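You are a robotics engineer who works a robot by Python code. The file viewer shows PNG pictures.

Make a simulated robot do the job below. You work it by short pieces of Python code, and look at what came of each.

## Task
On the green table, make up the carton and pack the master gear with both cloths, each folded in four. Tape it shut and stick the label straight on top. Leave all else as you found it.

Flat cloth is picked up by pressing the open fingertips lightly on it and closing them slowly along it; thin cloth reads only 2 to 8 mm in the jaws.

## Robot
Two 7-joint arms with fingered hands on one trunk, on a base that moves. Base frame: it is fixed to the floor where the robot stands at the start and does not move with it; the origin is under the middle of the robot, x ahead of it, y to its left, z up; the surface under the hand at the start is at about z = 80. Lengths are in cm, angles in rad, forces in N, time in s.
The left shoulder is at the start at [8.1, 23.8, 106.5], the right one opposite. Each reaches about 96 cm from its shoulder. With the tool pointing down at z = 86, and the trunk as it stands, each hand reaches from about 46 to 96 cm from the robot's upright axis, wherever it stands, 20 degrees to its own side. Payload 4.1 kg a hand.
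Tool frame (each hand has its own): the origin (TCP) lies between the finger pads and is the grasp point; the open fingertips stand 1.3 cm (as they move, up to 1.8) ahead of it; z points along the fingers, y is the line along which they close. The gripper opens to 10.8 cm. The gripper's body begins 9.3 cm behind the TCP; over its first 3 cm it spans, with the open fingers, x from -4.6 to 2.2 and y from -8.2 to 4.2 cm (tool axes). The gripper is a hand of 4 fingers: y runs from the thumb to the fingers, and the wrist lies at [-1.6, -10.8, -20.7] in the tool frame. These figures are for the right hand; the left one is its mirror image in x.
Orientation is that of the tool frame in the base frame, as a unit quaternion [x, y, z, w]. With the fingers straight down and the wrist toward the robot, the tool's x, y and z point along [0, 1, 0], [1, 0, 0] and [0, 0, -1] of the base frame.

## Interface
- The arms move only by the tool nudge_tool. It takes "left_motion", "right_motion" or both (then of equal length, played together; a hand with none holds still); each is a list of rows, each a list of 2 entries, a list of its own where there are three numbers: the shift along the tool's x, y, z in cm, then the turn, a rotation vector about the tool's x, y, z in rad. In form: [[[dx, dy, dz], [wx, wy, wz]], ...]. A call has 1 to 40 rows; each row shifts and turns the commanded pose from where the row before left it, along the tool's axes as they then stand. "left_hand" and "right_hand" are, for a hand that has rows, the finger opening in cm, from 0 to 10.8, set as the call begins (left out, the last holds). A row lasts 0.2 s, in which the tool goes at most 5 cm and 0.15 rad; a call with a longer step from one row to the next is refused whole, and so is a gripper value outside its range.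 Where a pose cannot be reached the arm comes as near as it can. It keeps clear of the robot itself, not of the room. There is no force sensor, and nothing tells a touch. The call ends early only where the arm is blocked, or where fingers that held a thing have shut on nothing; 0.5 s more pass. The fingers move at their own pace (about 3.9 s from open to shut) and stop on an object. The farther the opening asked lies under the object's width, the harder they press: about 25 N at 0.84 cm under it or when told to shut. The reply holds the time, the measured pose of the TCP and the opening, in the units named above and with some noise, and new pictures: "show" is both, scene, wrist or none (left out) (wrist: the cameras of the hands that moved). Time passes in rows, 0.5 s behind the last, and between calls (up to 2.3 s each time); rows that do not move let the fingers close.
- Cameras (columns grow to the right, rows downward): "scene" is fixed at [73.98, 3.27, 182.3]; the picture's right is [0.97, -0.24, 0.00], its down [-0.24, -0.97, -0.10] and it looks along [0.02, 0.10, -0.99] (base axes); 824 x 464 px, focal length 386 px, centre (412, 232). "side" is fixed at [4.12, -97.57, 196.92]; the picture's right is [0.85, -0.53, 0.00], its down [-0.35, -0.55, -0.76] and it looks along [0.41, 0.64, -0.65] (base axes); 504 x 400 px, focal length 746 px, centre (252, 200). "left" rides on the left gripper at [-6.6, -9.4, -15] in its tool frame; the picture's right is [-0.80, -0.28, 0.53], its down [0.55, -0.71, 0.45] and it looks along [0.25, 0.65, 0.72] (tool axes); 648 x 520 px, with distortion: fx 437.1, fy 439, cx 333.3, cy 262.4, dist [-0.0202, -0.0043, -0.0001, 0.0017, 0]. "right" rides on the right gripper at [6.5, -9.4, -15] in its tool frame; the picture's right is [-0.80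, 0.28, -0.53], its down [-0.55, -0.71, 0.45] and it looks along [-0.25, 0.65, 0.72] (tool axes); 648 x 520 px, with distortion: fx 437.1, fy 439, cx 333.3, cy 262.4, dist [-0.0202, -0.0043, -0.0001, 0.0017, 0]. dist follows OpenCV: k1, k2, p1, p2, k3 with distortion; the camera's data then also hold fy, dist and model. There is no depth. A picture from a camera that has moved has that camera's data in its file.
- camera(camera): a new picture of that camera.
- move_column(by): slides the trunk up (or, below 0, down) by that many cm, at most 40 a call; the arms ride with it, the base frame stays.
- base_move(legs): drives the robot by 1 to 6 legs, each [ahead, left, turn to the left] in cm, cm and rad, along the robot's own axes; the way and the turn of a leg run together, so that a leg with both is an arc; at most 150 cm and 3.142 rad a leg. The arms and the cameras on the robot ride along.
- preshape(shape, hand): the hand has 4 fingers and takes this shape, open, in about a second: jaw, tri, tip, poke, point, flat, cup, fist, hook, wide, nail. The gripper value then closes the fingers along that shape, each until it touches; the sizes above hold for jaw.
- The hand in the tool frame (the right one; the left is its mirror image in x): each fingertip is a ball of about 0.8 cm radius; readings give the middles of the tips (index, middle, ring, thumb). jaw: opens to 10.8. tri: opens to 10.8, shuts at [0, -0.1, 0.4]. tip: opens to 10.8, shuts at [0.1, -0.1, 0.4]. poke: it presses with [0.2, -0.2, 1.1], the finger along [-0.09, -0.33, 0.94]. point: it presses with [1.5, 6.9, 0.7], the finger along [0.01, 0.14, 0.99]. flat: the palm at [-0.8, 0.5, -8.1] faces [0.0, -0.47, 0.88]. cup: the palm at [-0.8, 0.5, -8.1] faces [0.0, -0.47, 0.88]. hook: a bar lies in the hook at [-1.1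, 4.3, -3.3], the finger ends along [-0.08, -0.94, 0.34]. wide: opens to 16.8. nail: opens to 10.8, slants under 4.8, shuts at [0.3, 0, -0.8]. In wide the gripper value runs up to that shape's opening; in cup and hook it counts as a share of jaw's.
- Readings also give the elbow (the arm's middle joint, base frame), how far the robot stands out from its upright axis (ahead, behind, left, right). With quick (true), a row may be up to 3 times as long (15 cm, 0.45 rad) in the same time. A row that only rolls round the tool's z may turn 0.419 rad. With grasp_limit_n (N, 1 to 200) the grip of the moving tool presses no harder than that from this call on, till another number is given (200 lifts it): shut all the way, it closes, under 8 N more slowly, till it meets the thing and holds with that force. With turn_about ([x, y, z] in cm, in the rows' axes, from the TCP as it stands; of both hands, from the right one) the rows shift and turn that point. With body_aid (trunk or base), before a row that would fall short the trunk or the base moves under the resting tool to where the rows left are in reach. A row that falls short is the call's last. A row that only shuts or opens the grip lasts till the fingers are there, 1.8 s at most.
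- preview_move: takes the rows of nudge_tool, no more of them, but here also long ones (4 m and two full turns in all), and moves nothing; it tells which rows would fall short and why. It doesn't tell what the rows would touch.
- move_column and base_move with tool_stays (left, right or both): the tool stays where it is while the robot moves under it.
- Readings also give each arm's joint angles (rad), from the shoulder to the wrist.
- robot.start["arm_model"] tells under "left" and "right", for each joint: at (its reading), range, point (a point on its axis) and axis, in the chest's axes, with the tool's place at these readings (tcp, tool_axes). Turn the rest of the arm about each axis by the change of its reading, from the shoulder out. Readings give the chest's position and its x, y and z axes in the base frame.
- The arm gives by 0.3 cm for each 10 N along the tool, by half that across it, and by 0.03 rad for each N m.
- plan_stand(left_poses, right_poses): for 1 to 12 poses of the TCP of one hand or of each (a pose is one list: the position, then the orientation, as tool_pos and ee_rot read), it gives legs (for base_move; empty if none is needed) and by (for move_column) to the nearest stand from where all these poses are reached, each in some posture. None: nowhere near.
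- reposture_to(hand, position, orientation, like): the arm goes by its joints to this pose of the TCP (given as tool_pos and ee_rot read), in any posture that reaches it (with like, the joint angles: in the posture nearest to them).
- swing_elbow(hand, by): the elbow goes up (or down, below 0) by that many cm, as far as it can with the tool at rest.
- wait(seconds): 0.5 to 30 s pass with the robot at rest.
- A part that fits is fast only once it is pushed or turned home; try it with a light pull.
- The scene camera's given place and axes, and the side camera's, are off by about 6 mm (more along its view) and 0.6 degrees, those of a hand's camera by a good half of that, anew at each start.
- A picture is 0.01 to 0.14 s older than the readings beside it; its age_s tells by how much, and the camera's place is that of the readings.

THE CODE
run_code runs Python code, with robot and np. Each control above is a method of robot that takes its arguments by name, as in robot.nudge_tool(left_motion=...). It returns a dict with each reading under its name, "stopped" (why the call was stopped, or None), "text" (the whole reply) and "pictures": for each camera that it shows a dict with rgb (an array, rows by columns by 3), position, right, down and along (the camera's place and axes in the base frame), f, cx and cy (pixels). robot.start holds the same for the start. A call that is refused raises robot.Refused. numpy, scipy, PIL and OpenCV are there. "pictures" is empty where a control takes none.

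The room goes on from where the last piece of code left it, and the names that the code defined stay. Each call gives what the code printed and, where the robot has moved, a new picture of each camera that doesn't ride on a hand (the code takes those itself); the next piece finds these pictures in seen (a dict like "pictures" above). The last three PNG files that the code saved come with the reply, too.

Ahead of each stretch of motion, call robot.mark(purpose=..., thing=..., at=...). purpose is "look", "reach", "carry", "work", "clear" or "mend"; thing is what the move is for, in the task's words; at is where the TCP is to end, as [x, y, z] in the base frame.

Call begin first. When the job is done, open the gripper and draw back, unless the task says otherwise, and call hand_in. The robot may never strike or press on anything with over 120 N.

Request:
begin()

```text
The code runs in /workdir/runs/start0.
time_s: 0.0
left_tool_pos: [53.22, 41.44, 101.84]
left_ee_rot: [0.707, 0.707, -0.002, -0.001]
left_opening: 10.76
left_shape: jaw
left_fingertips: [[-0.87, 6.08, 0.46], [0.93, 6.13, 0.33], [2.79, 6.1, 0.01], [0.69, -6.08, 0.14]]
left_joint angles: [0.515, 1.428, 0.035, 2.271, 1.342, -1.611, 0.826]
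left_elbow: [18.8, 60.7, 104.6]
right_tool_pos: [64.09, -7.47, 92.73]
right_ee_rot: [0.707, 0.707, -0.001, 0.0]
right_opening: 10.79
right_shape: jaw
right_fingertips: [[0.9, 6.09, 0.43], [-0.89, 6.24, 0.35], [-2.83, 6.17, 0.03], [-0.7, -6.05, 0.13]]
right_joint angles: [1.435, 0.841, -1.026, 1.751, -2.091, 1.525, -1.983]
right_elbow: [43.3, -40.9, 110.2]
trunk travel left (down, up): [-56.8, 37.2]
robot x, y, heading: [-0.16, 0.1, -0.003]
stands out: [72.0, 29.0, 69.0, 48.0]
chest position: [0.41, 0.13, 106.15]
chest axes: [[1.0, 0.0, -0.0039], [0.0, 1.0, -0.0012], [0.0039, 0.0012, 1.0]]
at 0 s; pictures: scene, side
```

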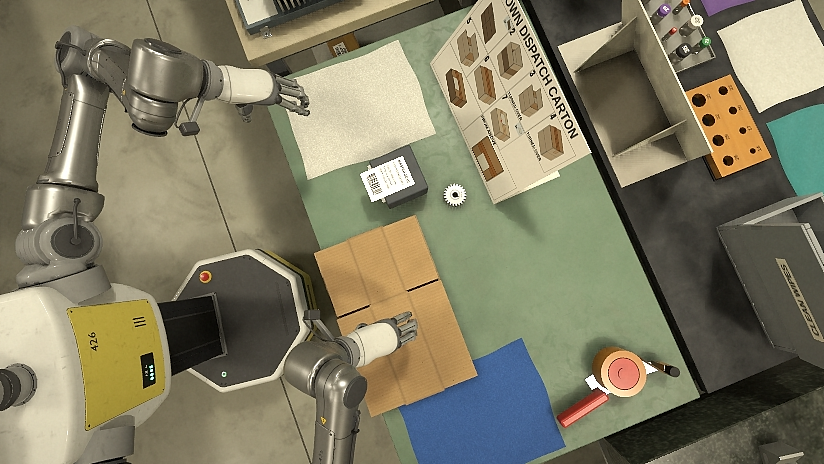

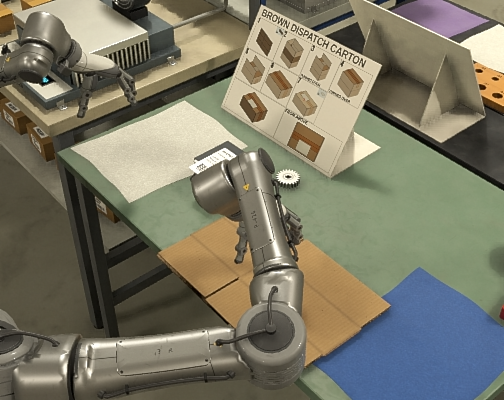

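```python
from PIL import Image
import cv2, json
print(robot.start.keys())
print(json.dumps(robot.start['arm_model'], default=lambda o: np.asarray(o).tolist()))
P={}
for c in ['scene','side','left','right']:
    r=robot.camera(camera=c)
    P[c]=r['pictures'][c]
    print(c,{k:v for k,v in P[c].items() if k!='rgb'})
    Image.fromarray(P[c]['rgb']).save(f'{c}0.png')
def crop(p,x0,y0,x1,y1,s,name):
    im=p['rgb'] if isinstance(p,dict) else p
    Image.fromarray(im[y0:y1,x0:x1]).resize((int((x1-x0)*s),int((y1-y0)*s)),Image.LANCZOS).save(name)
crop(P['side'],210,0,390,185,6,'a.png')
crop(P['scene'],420,0,600,210,5,'b.png')
Image.fromarray(np.hstack([P['left']['rgb'],P['right']['rgb']])).save('c.png')
```

```text
dict_keys(['stopped', 'text', 'time_s', 'left_tool_pos', 'left_ee_rot', 'left_opening', 'left_shape', 'left_fingertips', 'left_joint angles', 'left_elbow', 'right_tool_pos', 'right_ee_rot', 'right_opening', 'right_shape', 'right_fingertips', 'right_joint angles', 'right_elbow', 'trunk travel left (down, up)', 'robot x, y, heading', 'stands out', 'chest position', 'chest axes', 'pictures', 'arm_model'])
{"left": {"at": [0.5147, 1.42785, 0.03438, 2.27137, 1.34198, -1.61059, 0.82554], "range": [[-1.15192, 2.96706], [-0.40143, 2.56563], [-2.56563, 2.56563], [0.03491, 2.51327], [-2.86234, 2.86234], [-2.00713, 2.00713], [-3.00197, 3.00197]], "point": [[6.59, 16.44, 0.08], [7.66, 23.71, 0.36], [10.09, 34.89, -0.65], [18.44, 60.54, -1.4], [26.13, 54.85, 4.07], [41.52, 42.78, 16.88], [44.85, 42.79, 12.5]], "axis": [[0.0011, -0.955, -0.2967], [0.8686, -0.146, 0.4734], [-0.2113, -0.9735, 0.0874], [0.4777, -0.1808, -0.8597], [-0.5157, 0.7345, -0.441], [-0.5844, -0.678, -0.4458], [-0.6055, -0.0015, 0.7959]], "slides": [false, false, false, false, false, false, false], "tcp": [52.44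, 41.19, -3.77], "tool_axes": [[-0.0008, 1.0, 0.0012], [1.0, 0.0008, 0.0046], [0.0046, 0.0012, -1.0]]}, "right": {"at": [1.43431, 0.84055, -1.02573, 1.75126, -2.09143, 1.52594, -1.98269], "range": [[-1.15192, 2.96706], [-0.40143, 2.56563], [-2.56563, 2.56563], [0.03491, 2.51327], [-2.86234, 2.86234], [-2.00713, 2.00713], [-3.00197, 3.00197]], "point": [[6.59, -16.7, 0.04], [8.74, -23.5, 1.83], [18.49, -29.54, 2.33], [42.85, -41.01, 4.18], [49.42, -32.51, 6.64], [52.41, -9.35, 7.7], [55.75, -9.34, 3.33]], "axis": [[-0.0011, -0.9557, 0.2944], [-0.1324, -0.2916, -0.9473], [0.8493, -0.5261, 0.0433], [-0.1518, -0.1649, 0.9746], [0.3449, 0.9152, 0.2085], [-0.7281, 0.4011, -0.5559], [0.6072, 0.0011, -0.7945]], "slides": [false, false, false, false, false, false, false], "tcp": [63.38, -7.7, -12.92], "tool_axes": [[-0.0001, 1.0, 0.0014], [1.0, 0.0001, 0.0068], [0.0068, 0.0014, -1.0]]}}
scene {'position': array([ 73.98,   3.27, 182.3 ]), 'right': array([ 0.9716, -0.2367,  0.    ]), 'down': array([-0.2354, -0.9665, -0.1018]), 'along': array([ 0.0241,  0.0989, -0.9948]), 'f': 385.9, 'cx': 412.0, 'cy': 232.0, 'age_s': 0.091}
side {'position': array([  4.12, -97.57, 196.92]), 'right': array([ 0.8465, -0.5323,  0.    ]), 'down': array([-0.3452, -0.549 , -0.7612]), 'along': array([ 0.4052,  0.6444, -0.6485]), 'f': 746.4, 'cx': 252.0, 'cy': 200.0, 'age_s': 0.085}
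left {'position': array([ 43.97,  34.85, 116.89]), 'right': array([-0.2846, -0.7975, -0.532 ]), 'down': array([-0.7078,  0.5491, -0.4444]), 'along': array([ 0.6466,  0.25  , -0.7207]), 'f': 437.1, 'cx': 333.3, 'cy': 262.4, 'fy': 439.0, 'dist': array([-0.0202, -0.0043, -0.0001,  0.0017,  0.    ]), 'model': 'radial', 'age_s': 0.041}
right {'position': array([ 54.68,  -0.98, 107.79]), 'right': array([ 0.2837, -0.7983,  0.5312]), 'down': array([-0.7065, -0.5486, -0.4472]), 'along': array([ 0.6485, -0.2484, -0.7196]), 'f': 437.1, 'cx': 333.3, 'cy': 262.4, 'fy': 439.0, 'dist': array([-0.0202, -0.0043, -0.0001,  0.0017,  0.    ]), 'model': 'radial', 'age_s': 0.028}
at 0 s; pictures: a.png, b.png, c.png
```

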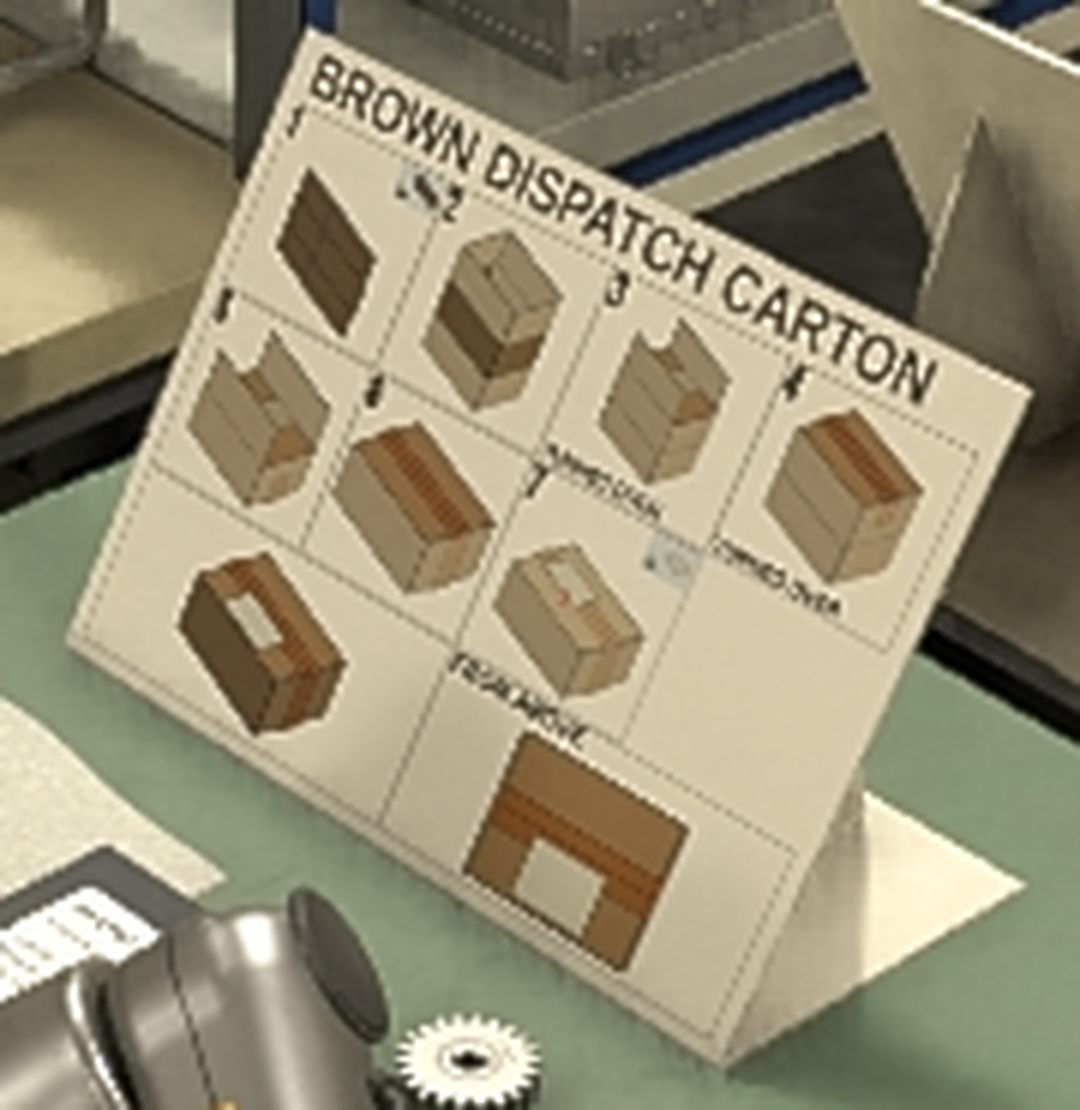

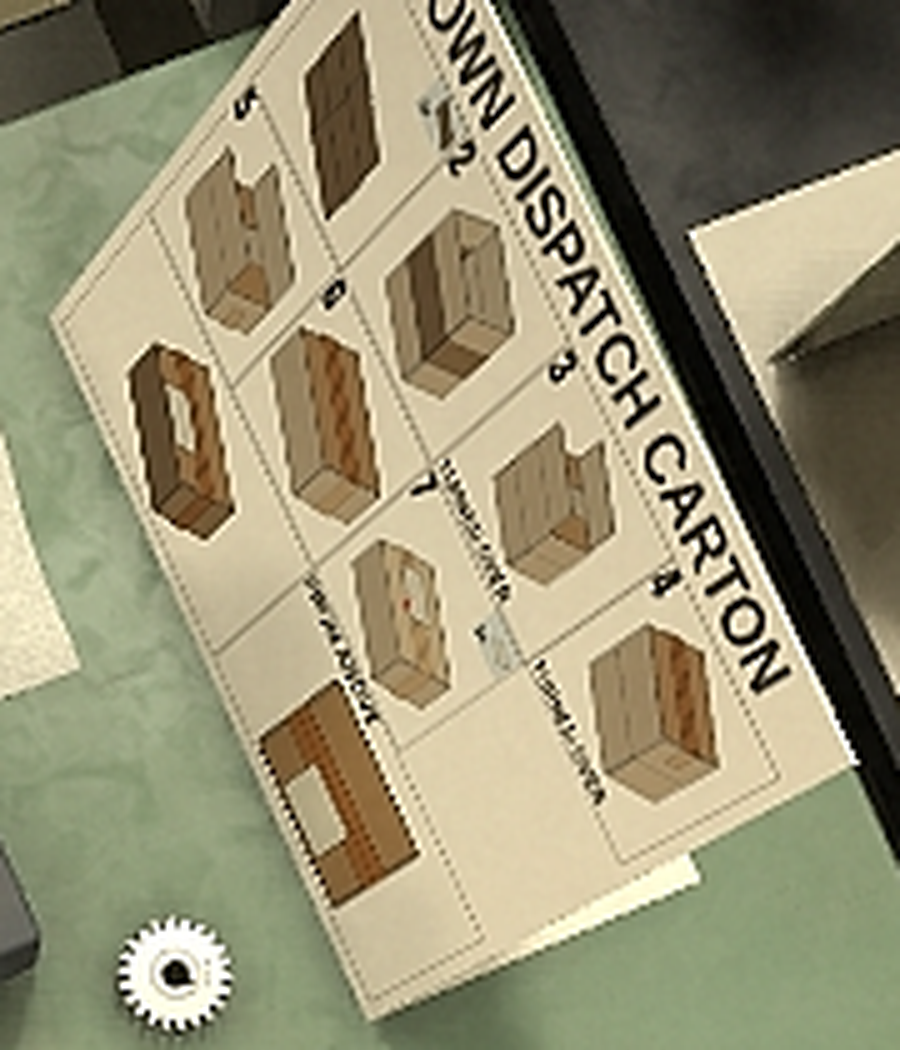

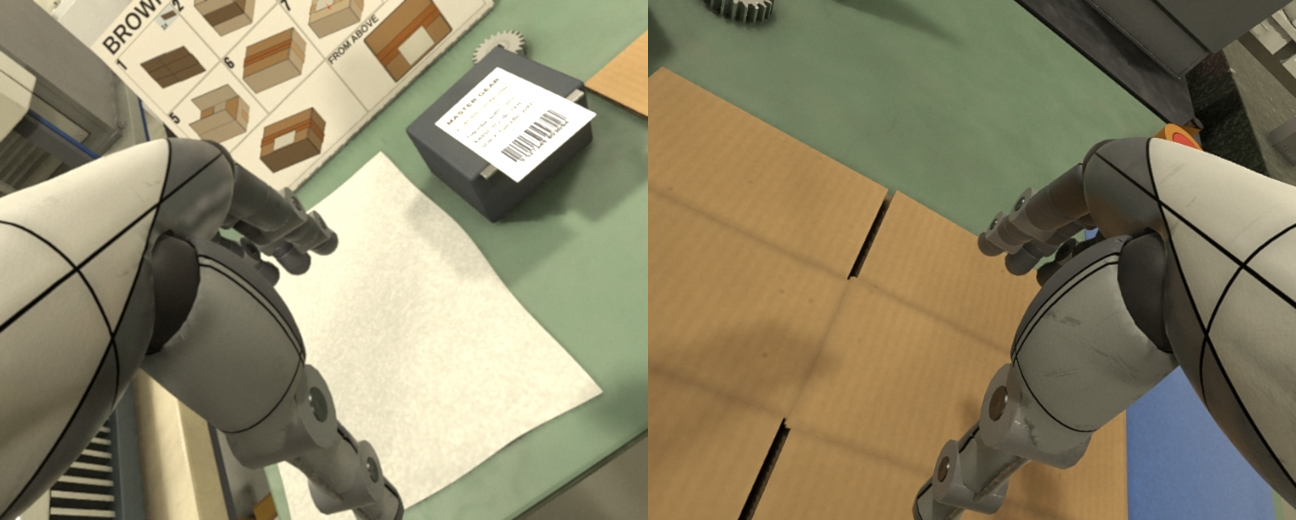

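```python
from scipy.spatial.transform import Rotation as Rot
def ray(p,u,v):
    if 'dist' in p:
        K=np.array([[p['f'],0,p['cx']],[0,p['fy'],p['cy']],[0,0,1]])
        x,y=cv2.undistortPoints(np.array([[[u,v]]],float),K,np.array(p['dist']))[0,0]
    else:
        x=(u-p['cx'])/p['f']; y=(v-p['cy'])/p['f']
    d=p['right']*x+p['down']*y+p['along']
    return d/np.linalg.norm(d)
def hit(p,u,v,z=80):
    d=ray(p,u,v); return p['position']+d*(z-p['position'][2])/d[2]
def proj(p,X):
    X=np.asarray(X,float); d=X-p['position']
    zz=d@p['along']; x=d@p['right']/zz; y=d@p['down']/zz
    if 'dist' in p:
        k1,k2,p1,p2,k3=p['dist']; r2=x*x+y*y; s=1+k1*r2+k2*r2*r2
        x,y=x*s+2*p1*x*y+p2*(r2+2*x*x), y*s+p1*(r2+2*y*y)+2*p2*x*y
        return np.stack([p['cx']+p['f']*x,p['cy']+p['fy']*y],-1)
    return np.stack([p['cx']+p['f']*x,p['cy']+p['f']*y],-1)
def tri(*obs):
    A=np.zeros((3,3));b=np.zeros(3);L=[]
    for p,u,v in obs:
        d=ray(p,u,v);M=np.eye(3)-np.outer(d,d);A+=M;b+=M@p['position'];L.append((M,p['position']))
    X=np.linalg.solve(A,b)
    return X.round(2),[round(float(np.linalg.norm(M@(X-o))),2) for M,o in L]
def ortho(p,x0,x1,y0,y1,z=80,s=8,name=None,grid=10):
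    # picture: up = +x, left = +y
    xs=x1-(np.arange(int((x1-x0)*s))+.5)/s; ys=y1-(np.arange(int((y1-y0)*s))+.5)/s
    X,Y=np.meshgrid(xs,ys,indexing='ij')
    uv=proj(p,np.stack([X,Y,np.full_like(X,z)],-1)).astype(np.float32)
    im=cv2.remap(p['rgb'],uv[...,0],uv[...,1],cv2.INTER_CUBIC)
    im=np.ascontiguousarray(im)
    if grid:
        ov=im.copy()
        for x in range(int(np.ceil(x0/grid)*grid),int(x1)+1,grid):
            r=int((x1-x)*s); cv2.line(ov,(0,r),(im.shape[1],r),(255,0,0),1); cv2.putText(im,str(x),(2,r-2),0,.45,(255,255,0),1);cv2.putText(ov,str(x),(2,r-2),0,.45,(255,255,0),1)
        for y in range(int(np.ceil(y0/grid)*grid),int(y1)+1,grid):
            c=int((y1-y)*s); cv2.line(ov,(c,0),(c,im.shape[0]),(255,0,0),1); cv2.putText(im,str(y),(c+2,12),0,.45,(255,255,0),1);cv2.putText(ov,str(y),(c+2,12),0,.45,(255,255,0),1)
        im=cv2.addWeighted(im,.65,ov,.35,0)
    if name: Image.fromarray(im).save(name)
    return im
ortho(P['scene'],35,150,-75,80,80,8,'a.png')
crop(P['scene'],545,330,700,440,8,'b.png')
ortho(P['side'],35,150,-75,80,80,8,'c.png');
```

```text
at 0 s; pictures: a.png, b.png, c.png
```

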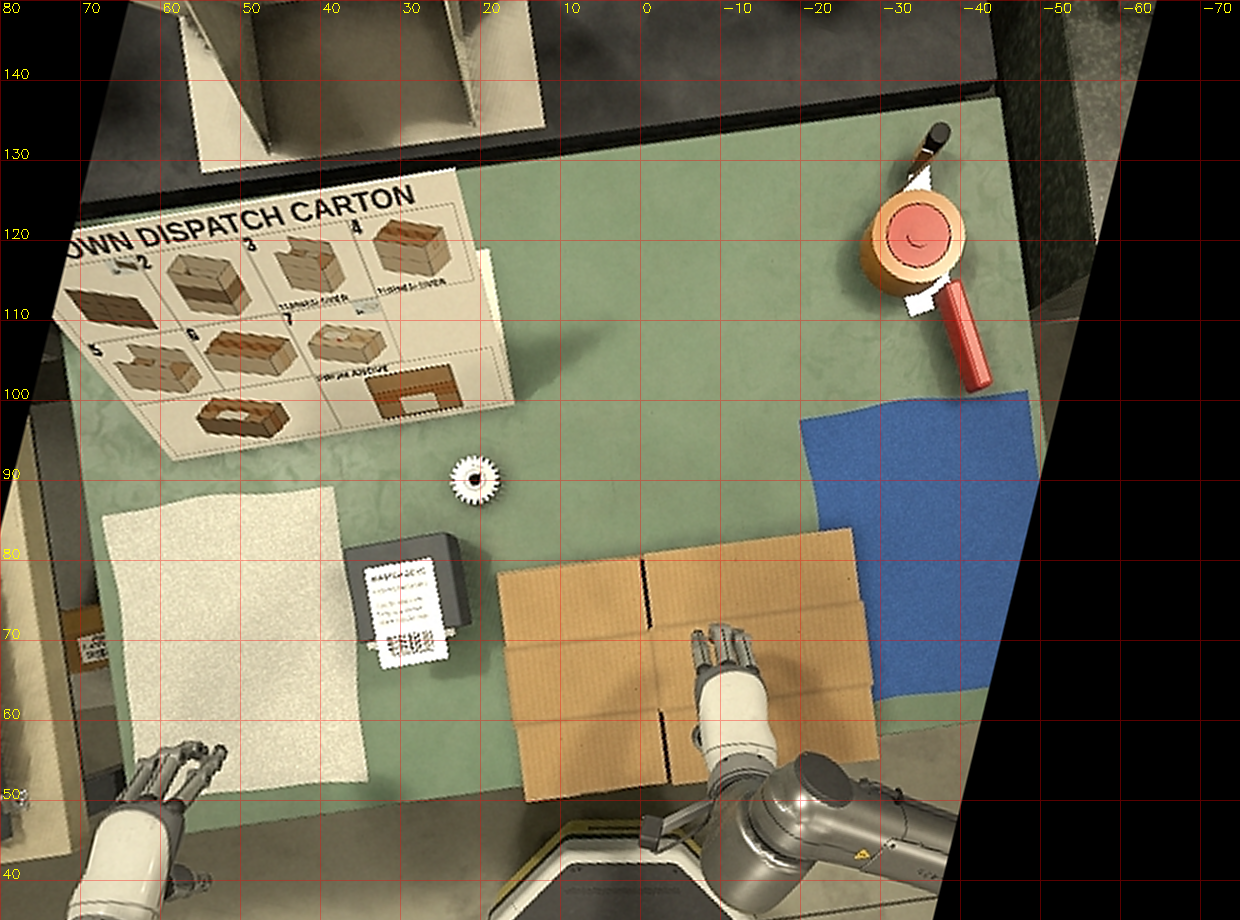

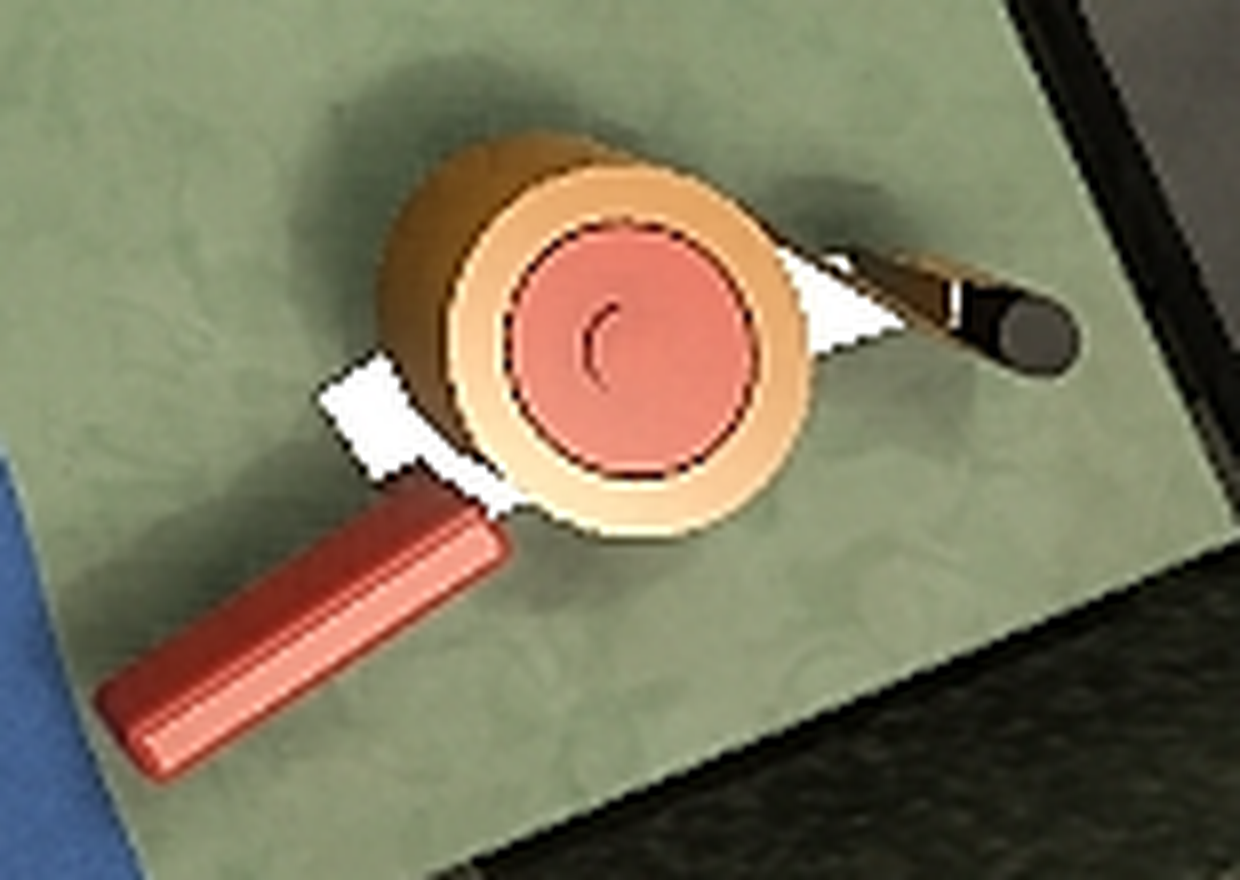

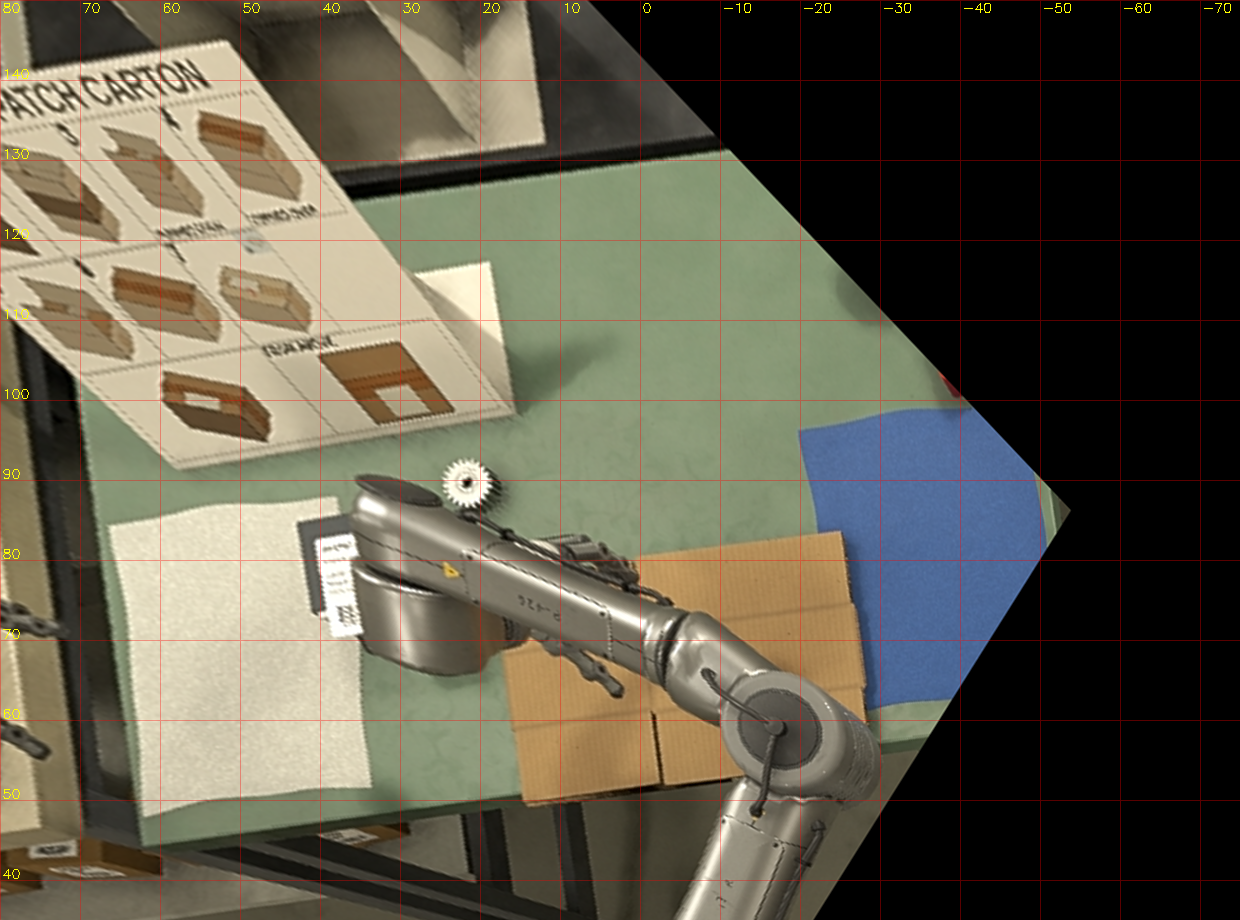

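```python
def avg(c,n=6):
    ims=[];
    for i in range(n):
        p=robot.camera(camera=c)['pictures'][c]; ims.append(p['rgb'].astype(float))
    p=dict(p); p['rgb']=np.clip(np.mean(ims,0),0,255).astype(np.uint8); return p
for c in ['scene','side','left','right']: P[c]=avg(c,4)
def warp(p,src,W,H):
    M=cv2.getPerspectiveTransform(np.float32(src),np.float32([[0,0],[W,0],[W,H],[0,H]]))
    return cv2.warpPerspective(p['rgb'],M,(W,H),flags=cv2.INTER_CUBIC)
TL=tri((P['side'],261.2,4.5),(P['side'],261.2,4.5)) if False else None
sd=lambda x,y:(210+x/6-.5,y/6-.5)
sc=lambda x,y:(420+x/5-.5,y/5-.5)
BL=tri((P['side'],*sd(68,640)),(P['scene'],*sc(48,318)));BR=tri((P['side'],*sd(722,1068)),(P['scene'],*sc(372,1020)));TR=tri((P['side'],*sd(1032,393)),(P['scene'],*sc(858,765)))
print(BL,BR,TR)
BL,BR,TR=BL[0],BR[0],TR[0];TL=BL+TR-BR
def planeview(p,TL,TR,BL,W,H):
    a,b=np.meshgrid((np.arange(W)+.5)/W,(np.arange(H)+.5)/H)
    X=TL+a[...,None]*(TR-TL)+b[...,None]*(BL-TL)
    uv=proj(p,X).astype(np.float32); return cv2.remap(p['rgb'],uv[...,0],uv[...,1],cv2.INTER_CUBIC)
print(np.linalg.norm(TR-TL),np.linalg.norm(BL-TL))
Image.fromarray(planeview(P['scene'],TL,TR,BL,1200,900)).save('a.png')
Image.fromarray(planeview(P['left'],TL,TR,BL,1200,900)).save('b.png')
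crop(P['left'],380,0,648,240,4,'c.png')
```

```text
(array([92.27, 58.91, 79.2 ]), [0.22, 0.22]) (array([99.37, 16.07, 79.28]), [0.53, 0.53]) (array([114.32,  18.31, 106.01]), [0.69, 0.69])
43.424440123045926 30.7085167339616
at 0 s; pictures: a.png, b.png, c.png
```

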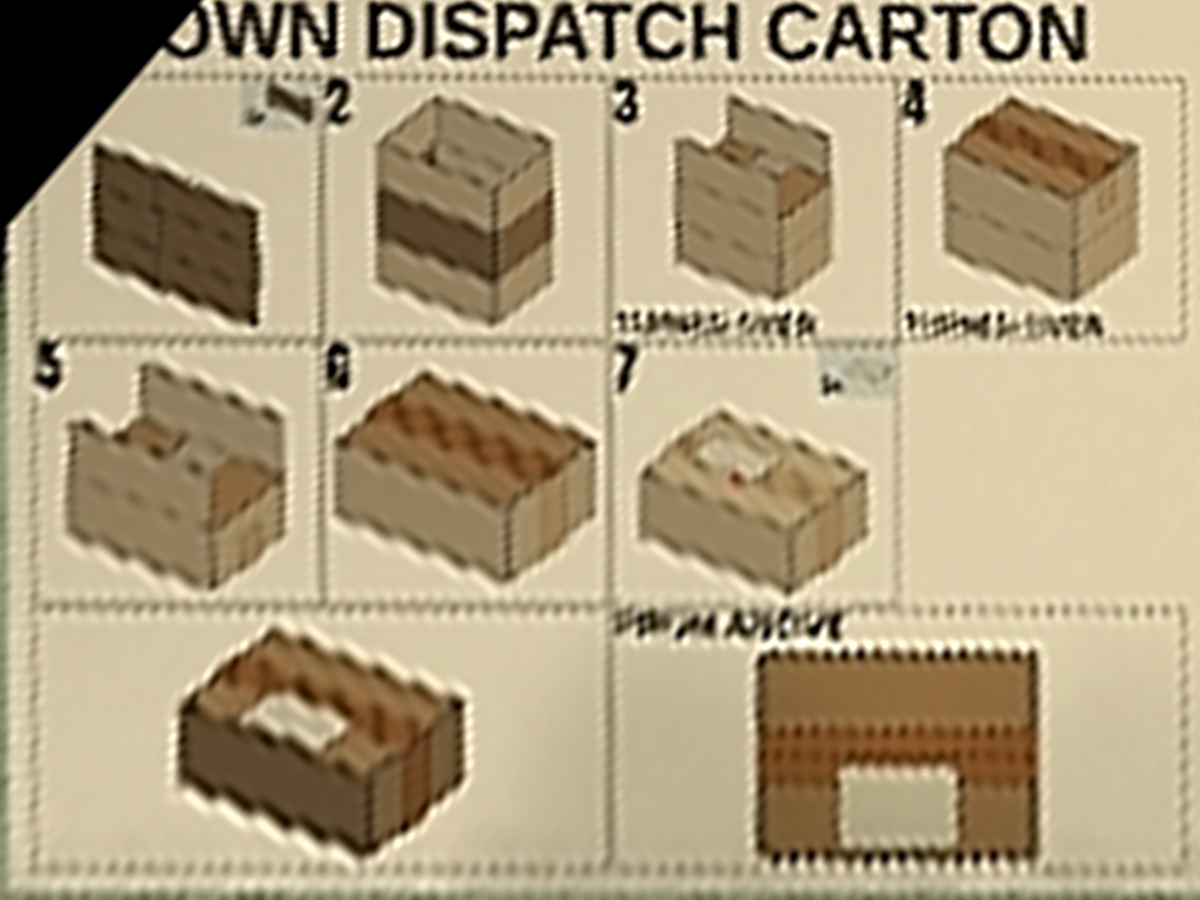

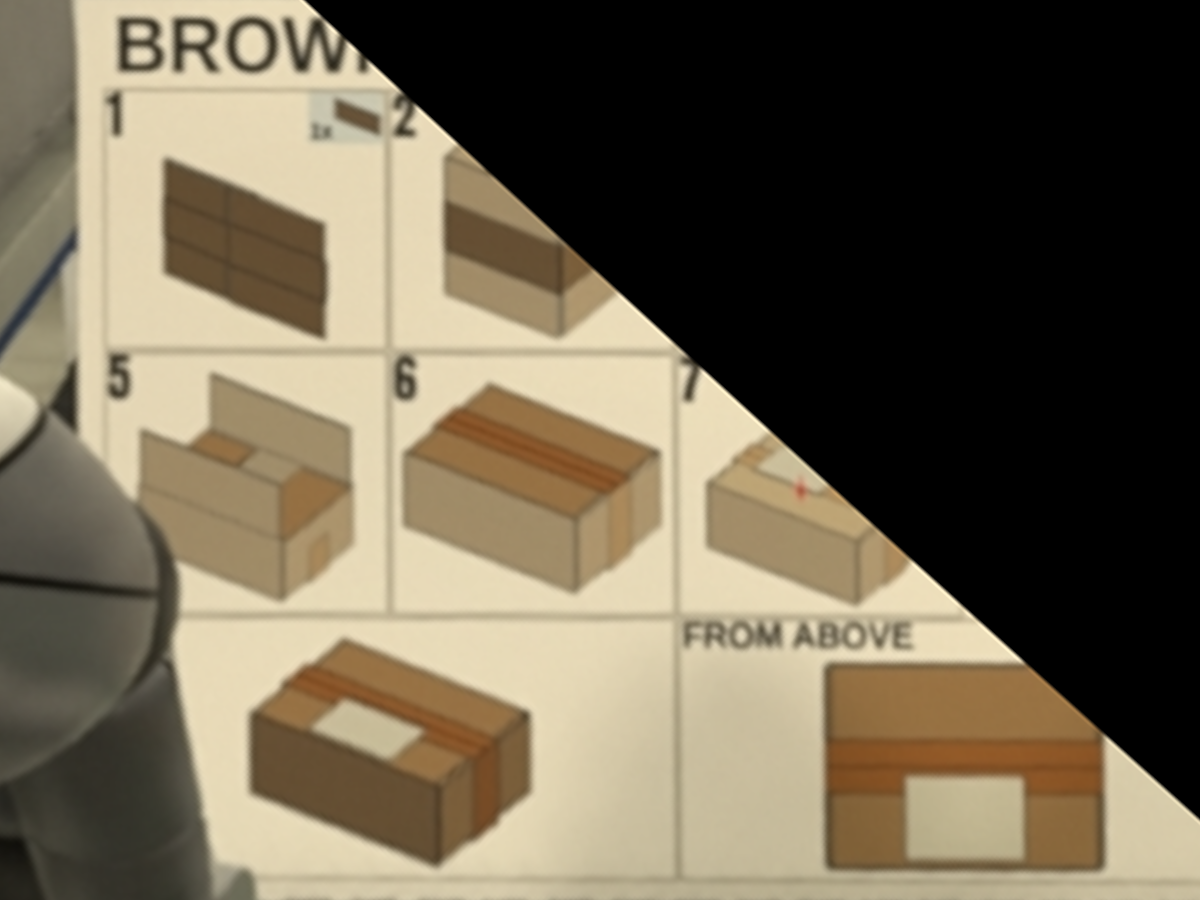

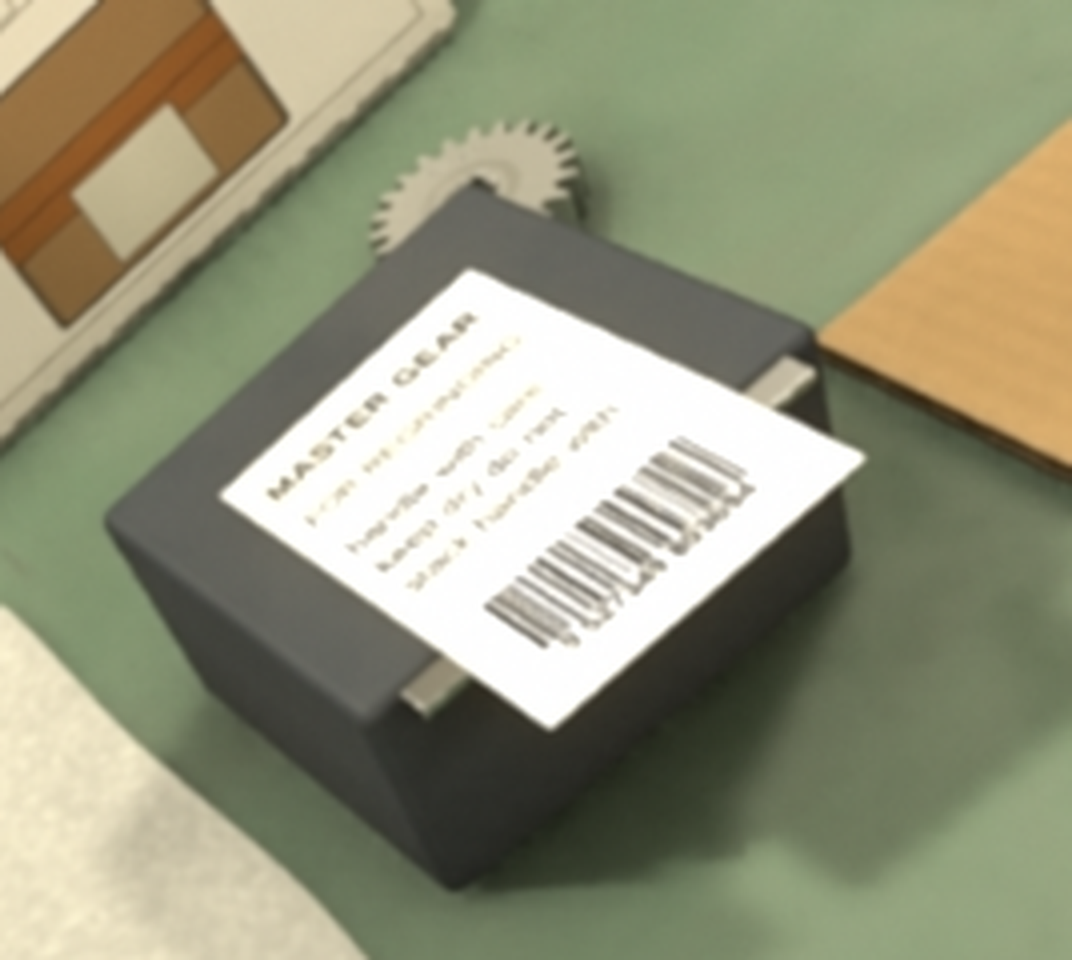

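```python
crop(P['side'],145,205,405,375,5,'a.png')
crop(P['scene'],300,200,500,430,5,'b.png')
crop(P['right'],0,0,400,520,2.2,'c.png')
```

```text
at 0 s; pictures: a.png, b.png, c.png
```

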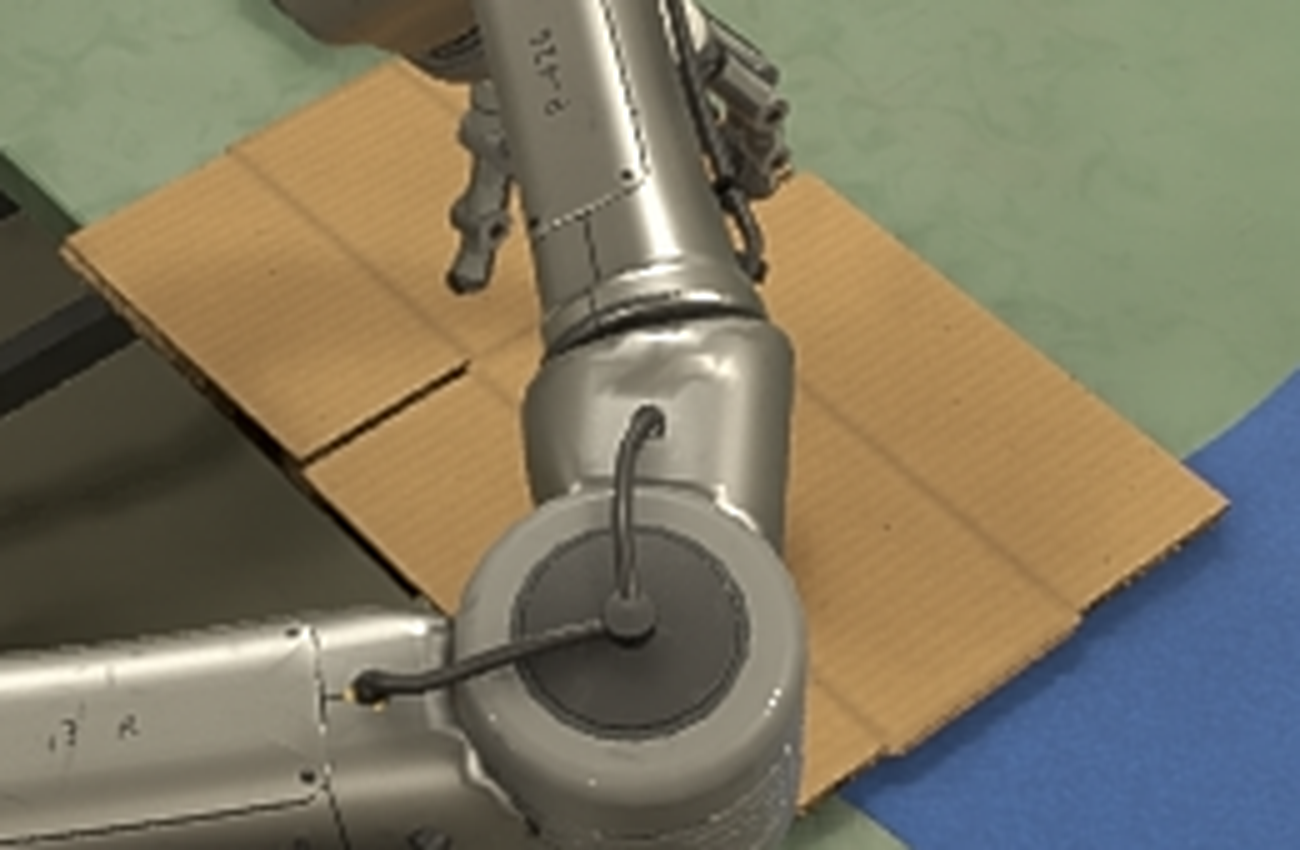

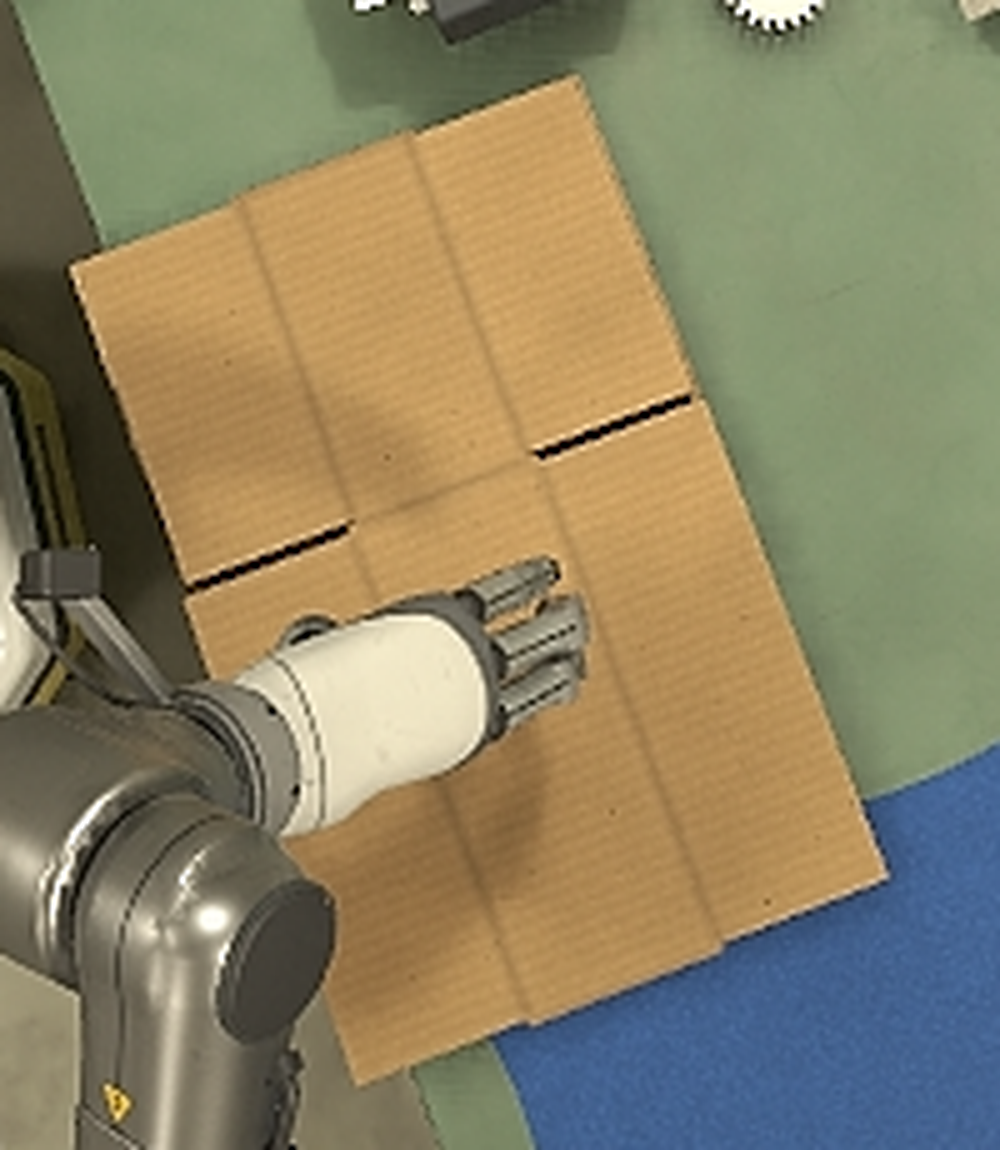

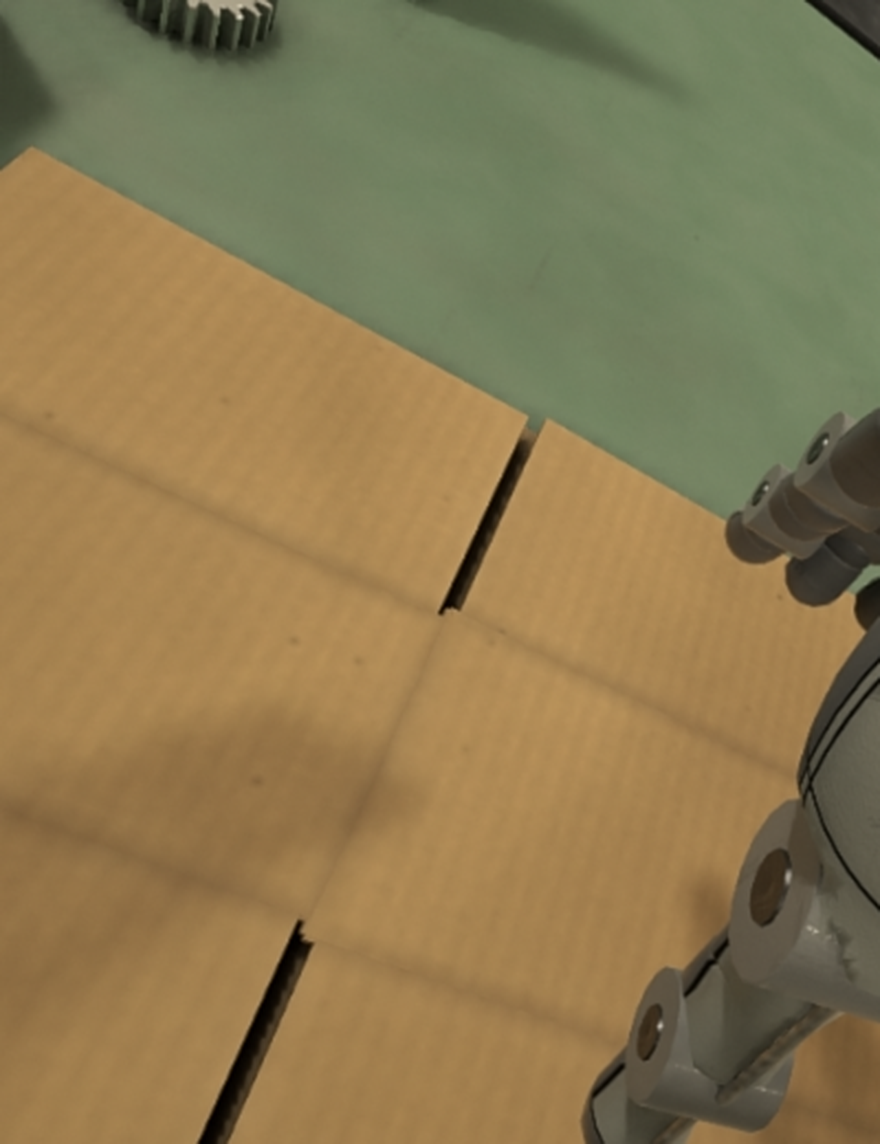

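```python
sd=lambda x,y:(P['side'],145+x/5-.5,205+y/5-.5)
sc=lambda x,y:(P['scene'],300+x/5-.5,200+y/5-.5)
rt=lambda x,y:(P['right'],x/2.2-.5,y/2.2-.5)
lf=lambda x,y:(P['left'],380+x/4-.5,y/4-.5)
print('near-left',tri(sd(63,241),sc(68,265)))
print('far-right',tri(sd(1229,502),sc(888,877)))
print('far-left',tri(sc(578,73),rt(32,147),lf(818,335)),tri(rt(32,147),lf(818,335)))
print('near slot root',tri(sd(468,367),sc(350,526),rt(307,930)),tri(sc(350,526),rt(307,930)))
print('far slot root',tri(sc(535,456),rt(450,611)))
print('far slot end',tri(sc(692,398),rt(537,417)))
print('near slot end',tri(sd(302,465),sc(187,590)))
print('right body far',tri(sd(1081,618),sc(724,945)),'right body near',tri(sd(893,755),sc(533,1026)))
print('left body near',tri(sd(226,151),sc(238,198)))
crop(P['left'],0,130,648,520,2,'a.png')
crop(P['scene'],270,25,480,225,6,'b.png')
crop(P['side'],40,85,320,215,5,'c.png')
```

```text
near-left (array([49.64, 14.39, 80.08]), [0.09, 0.09])
far-right (array([ 83.47, -25.79,  80.9 ]), [0.49, 0.49])
far-left (array([77.68, 16.96, 80.57]), [1.12, 0.28, 1.0]) (array([76.68, 16.39, 81.24]), [0.06, 0.06])
near slot root (array([60.88, -2.68, 80.89]), [0.5, 0.44, 0.5]) (array([61.14, -2.86, 80.18]), [0.37, 0.37])
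far slot root (array([71.4 , -1.58, 80.15]), [0.33, 0.33])
far slot end (array([80.1 , -0.48, 80.71]), [0.22, 0.22])
near slot end (array([52.03, -3.48, 80.6 ]), [0.29, 0.29])
right body far (array([ 74.59, -27.19,  80.58]), [0.44, 0.44]) right body near (array([ 64.2 , -28.72,  80.59]), [0.47, 0.47])
left body near (array([58.94, 15.9 , 79.69]), [0.31, 0.31])
at 0 s; pictures: a.png, b.png, c.png
```

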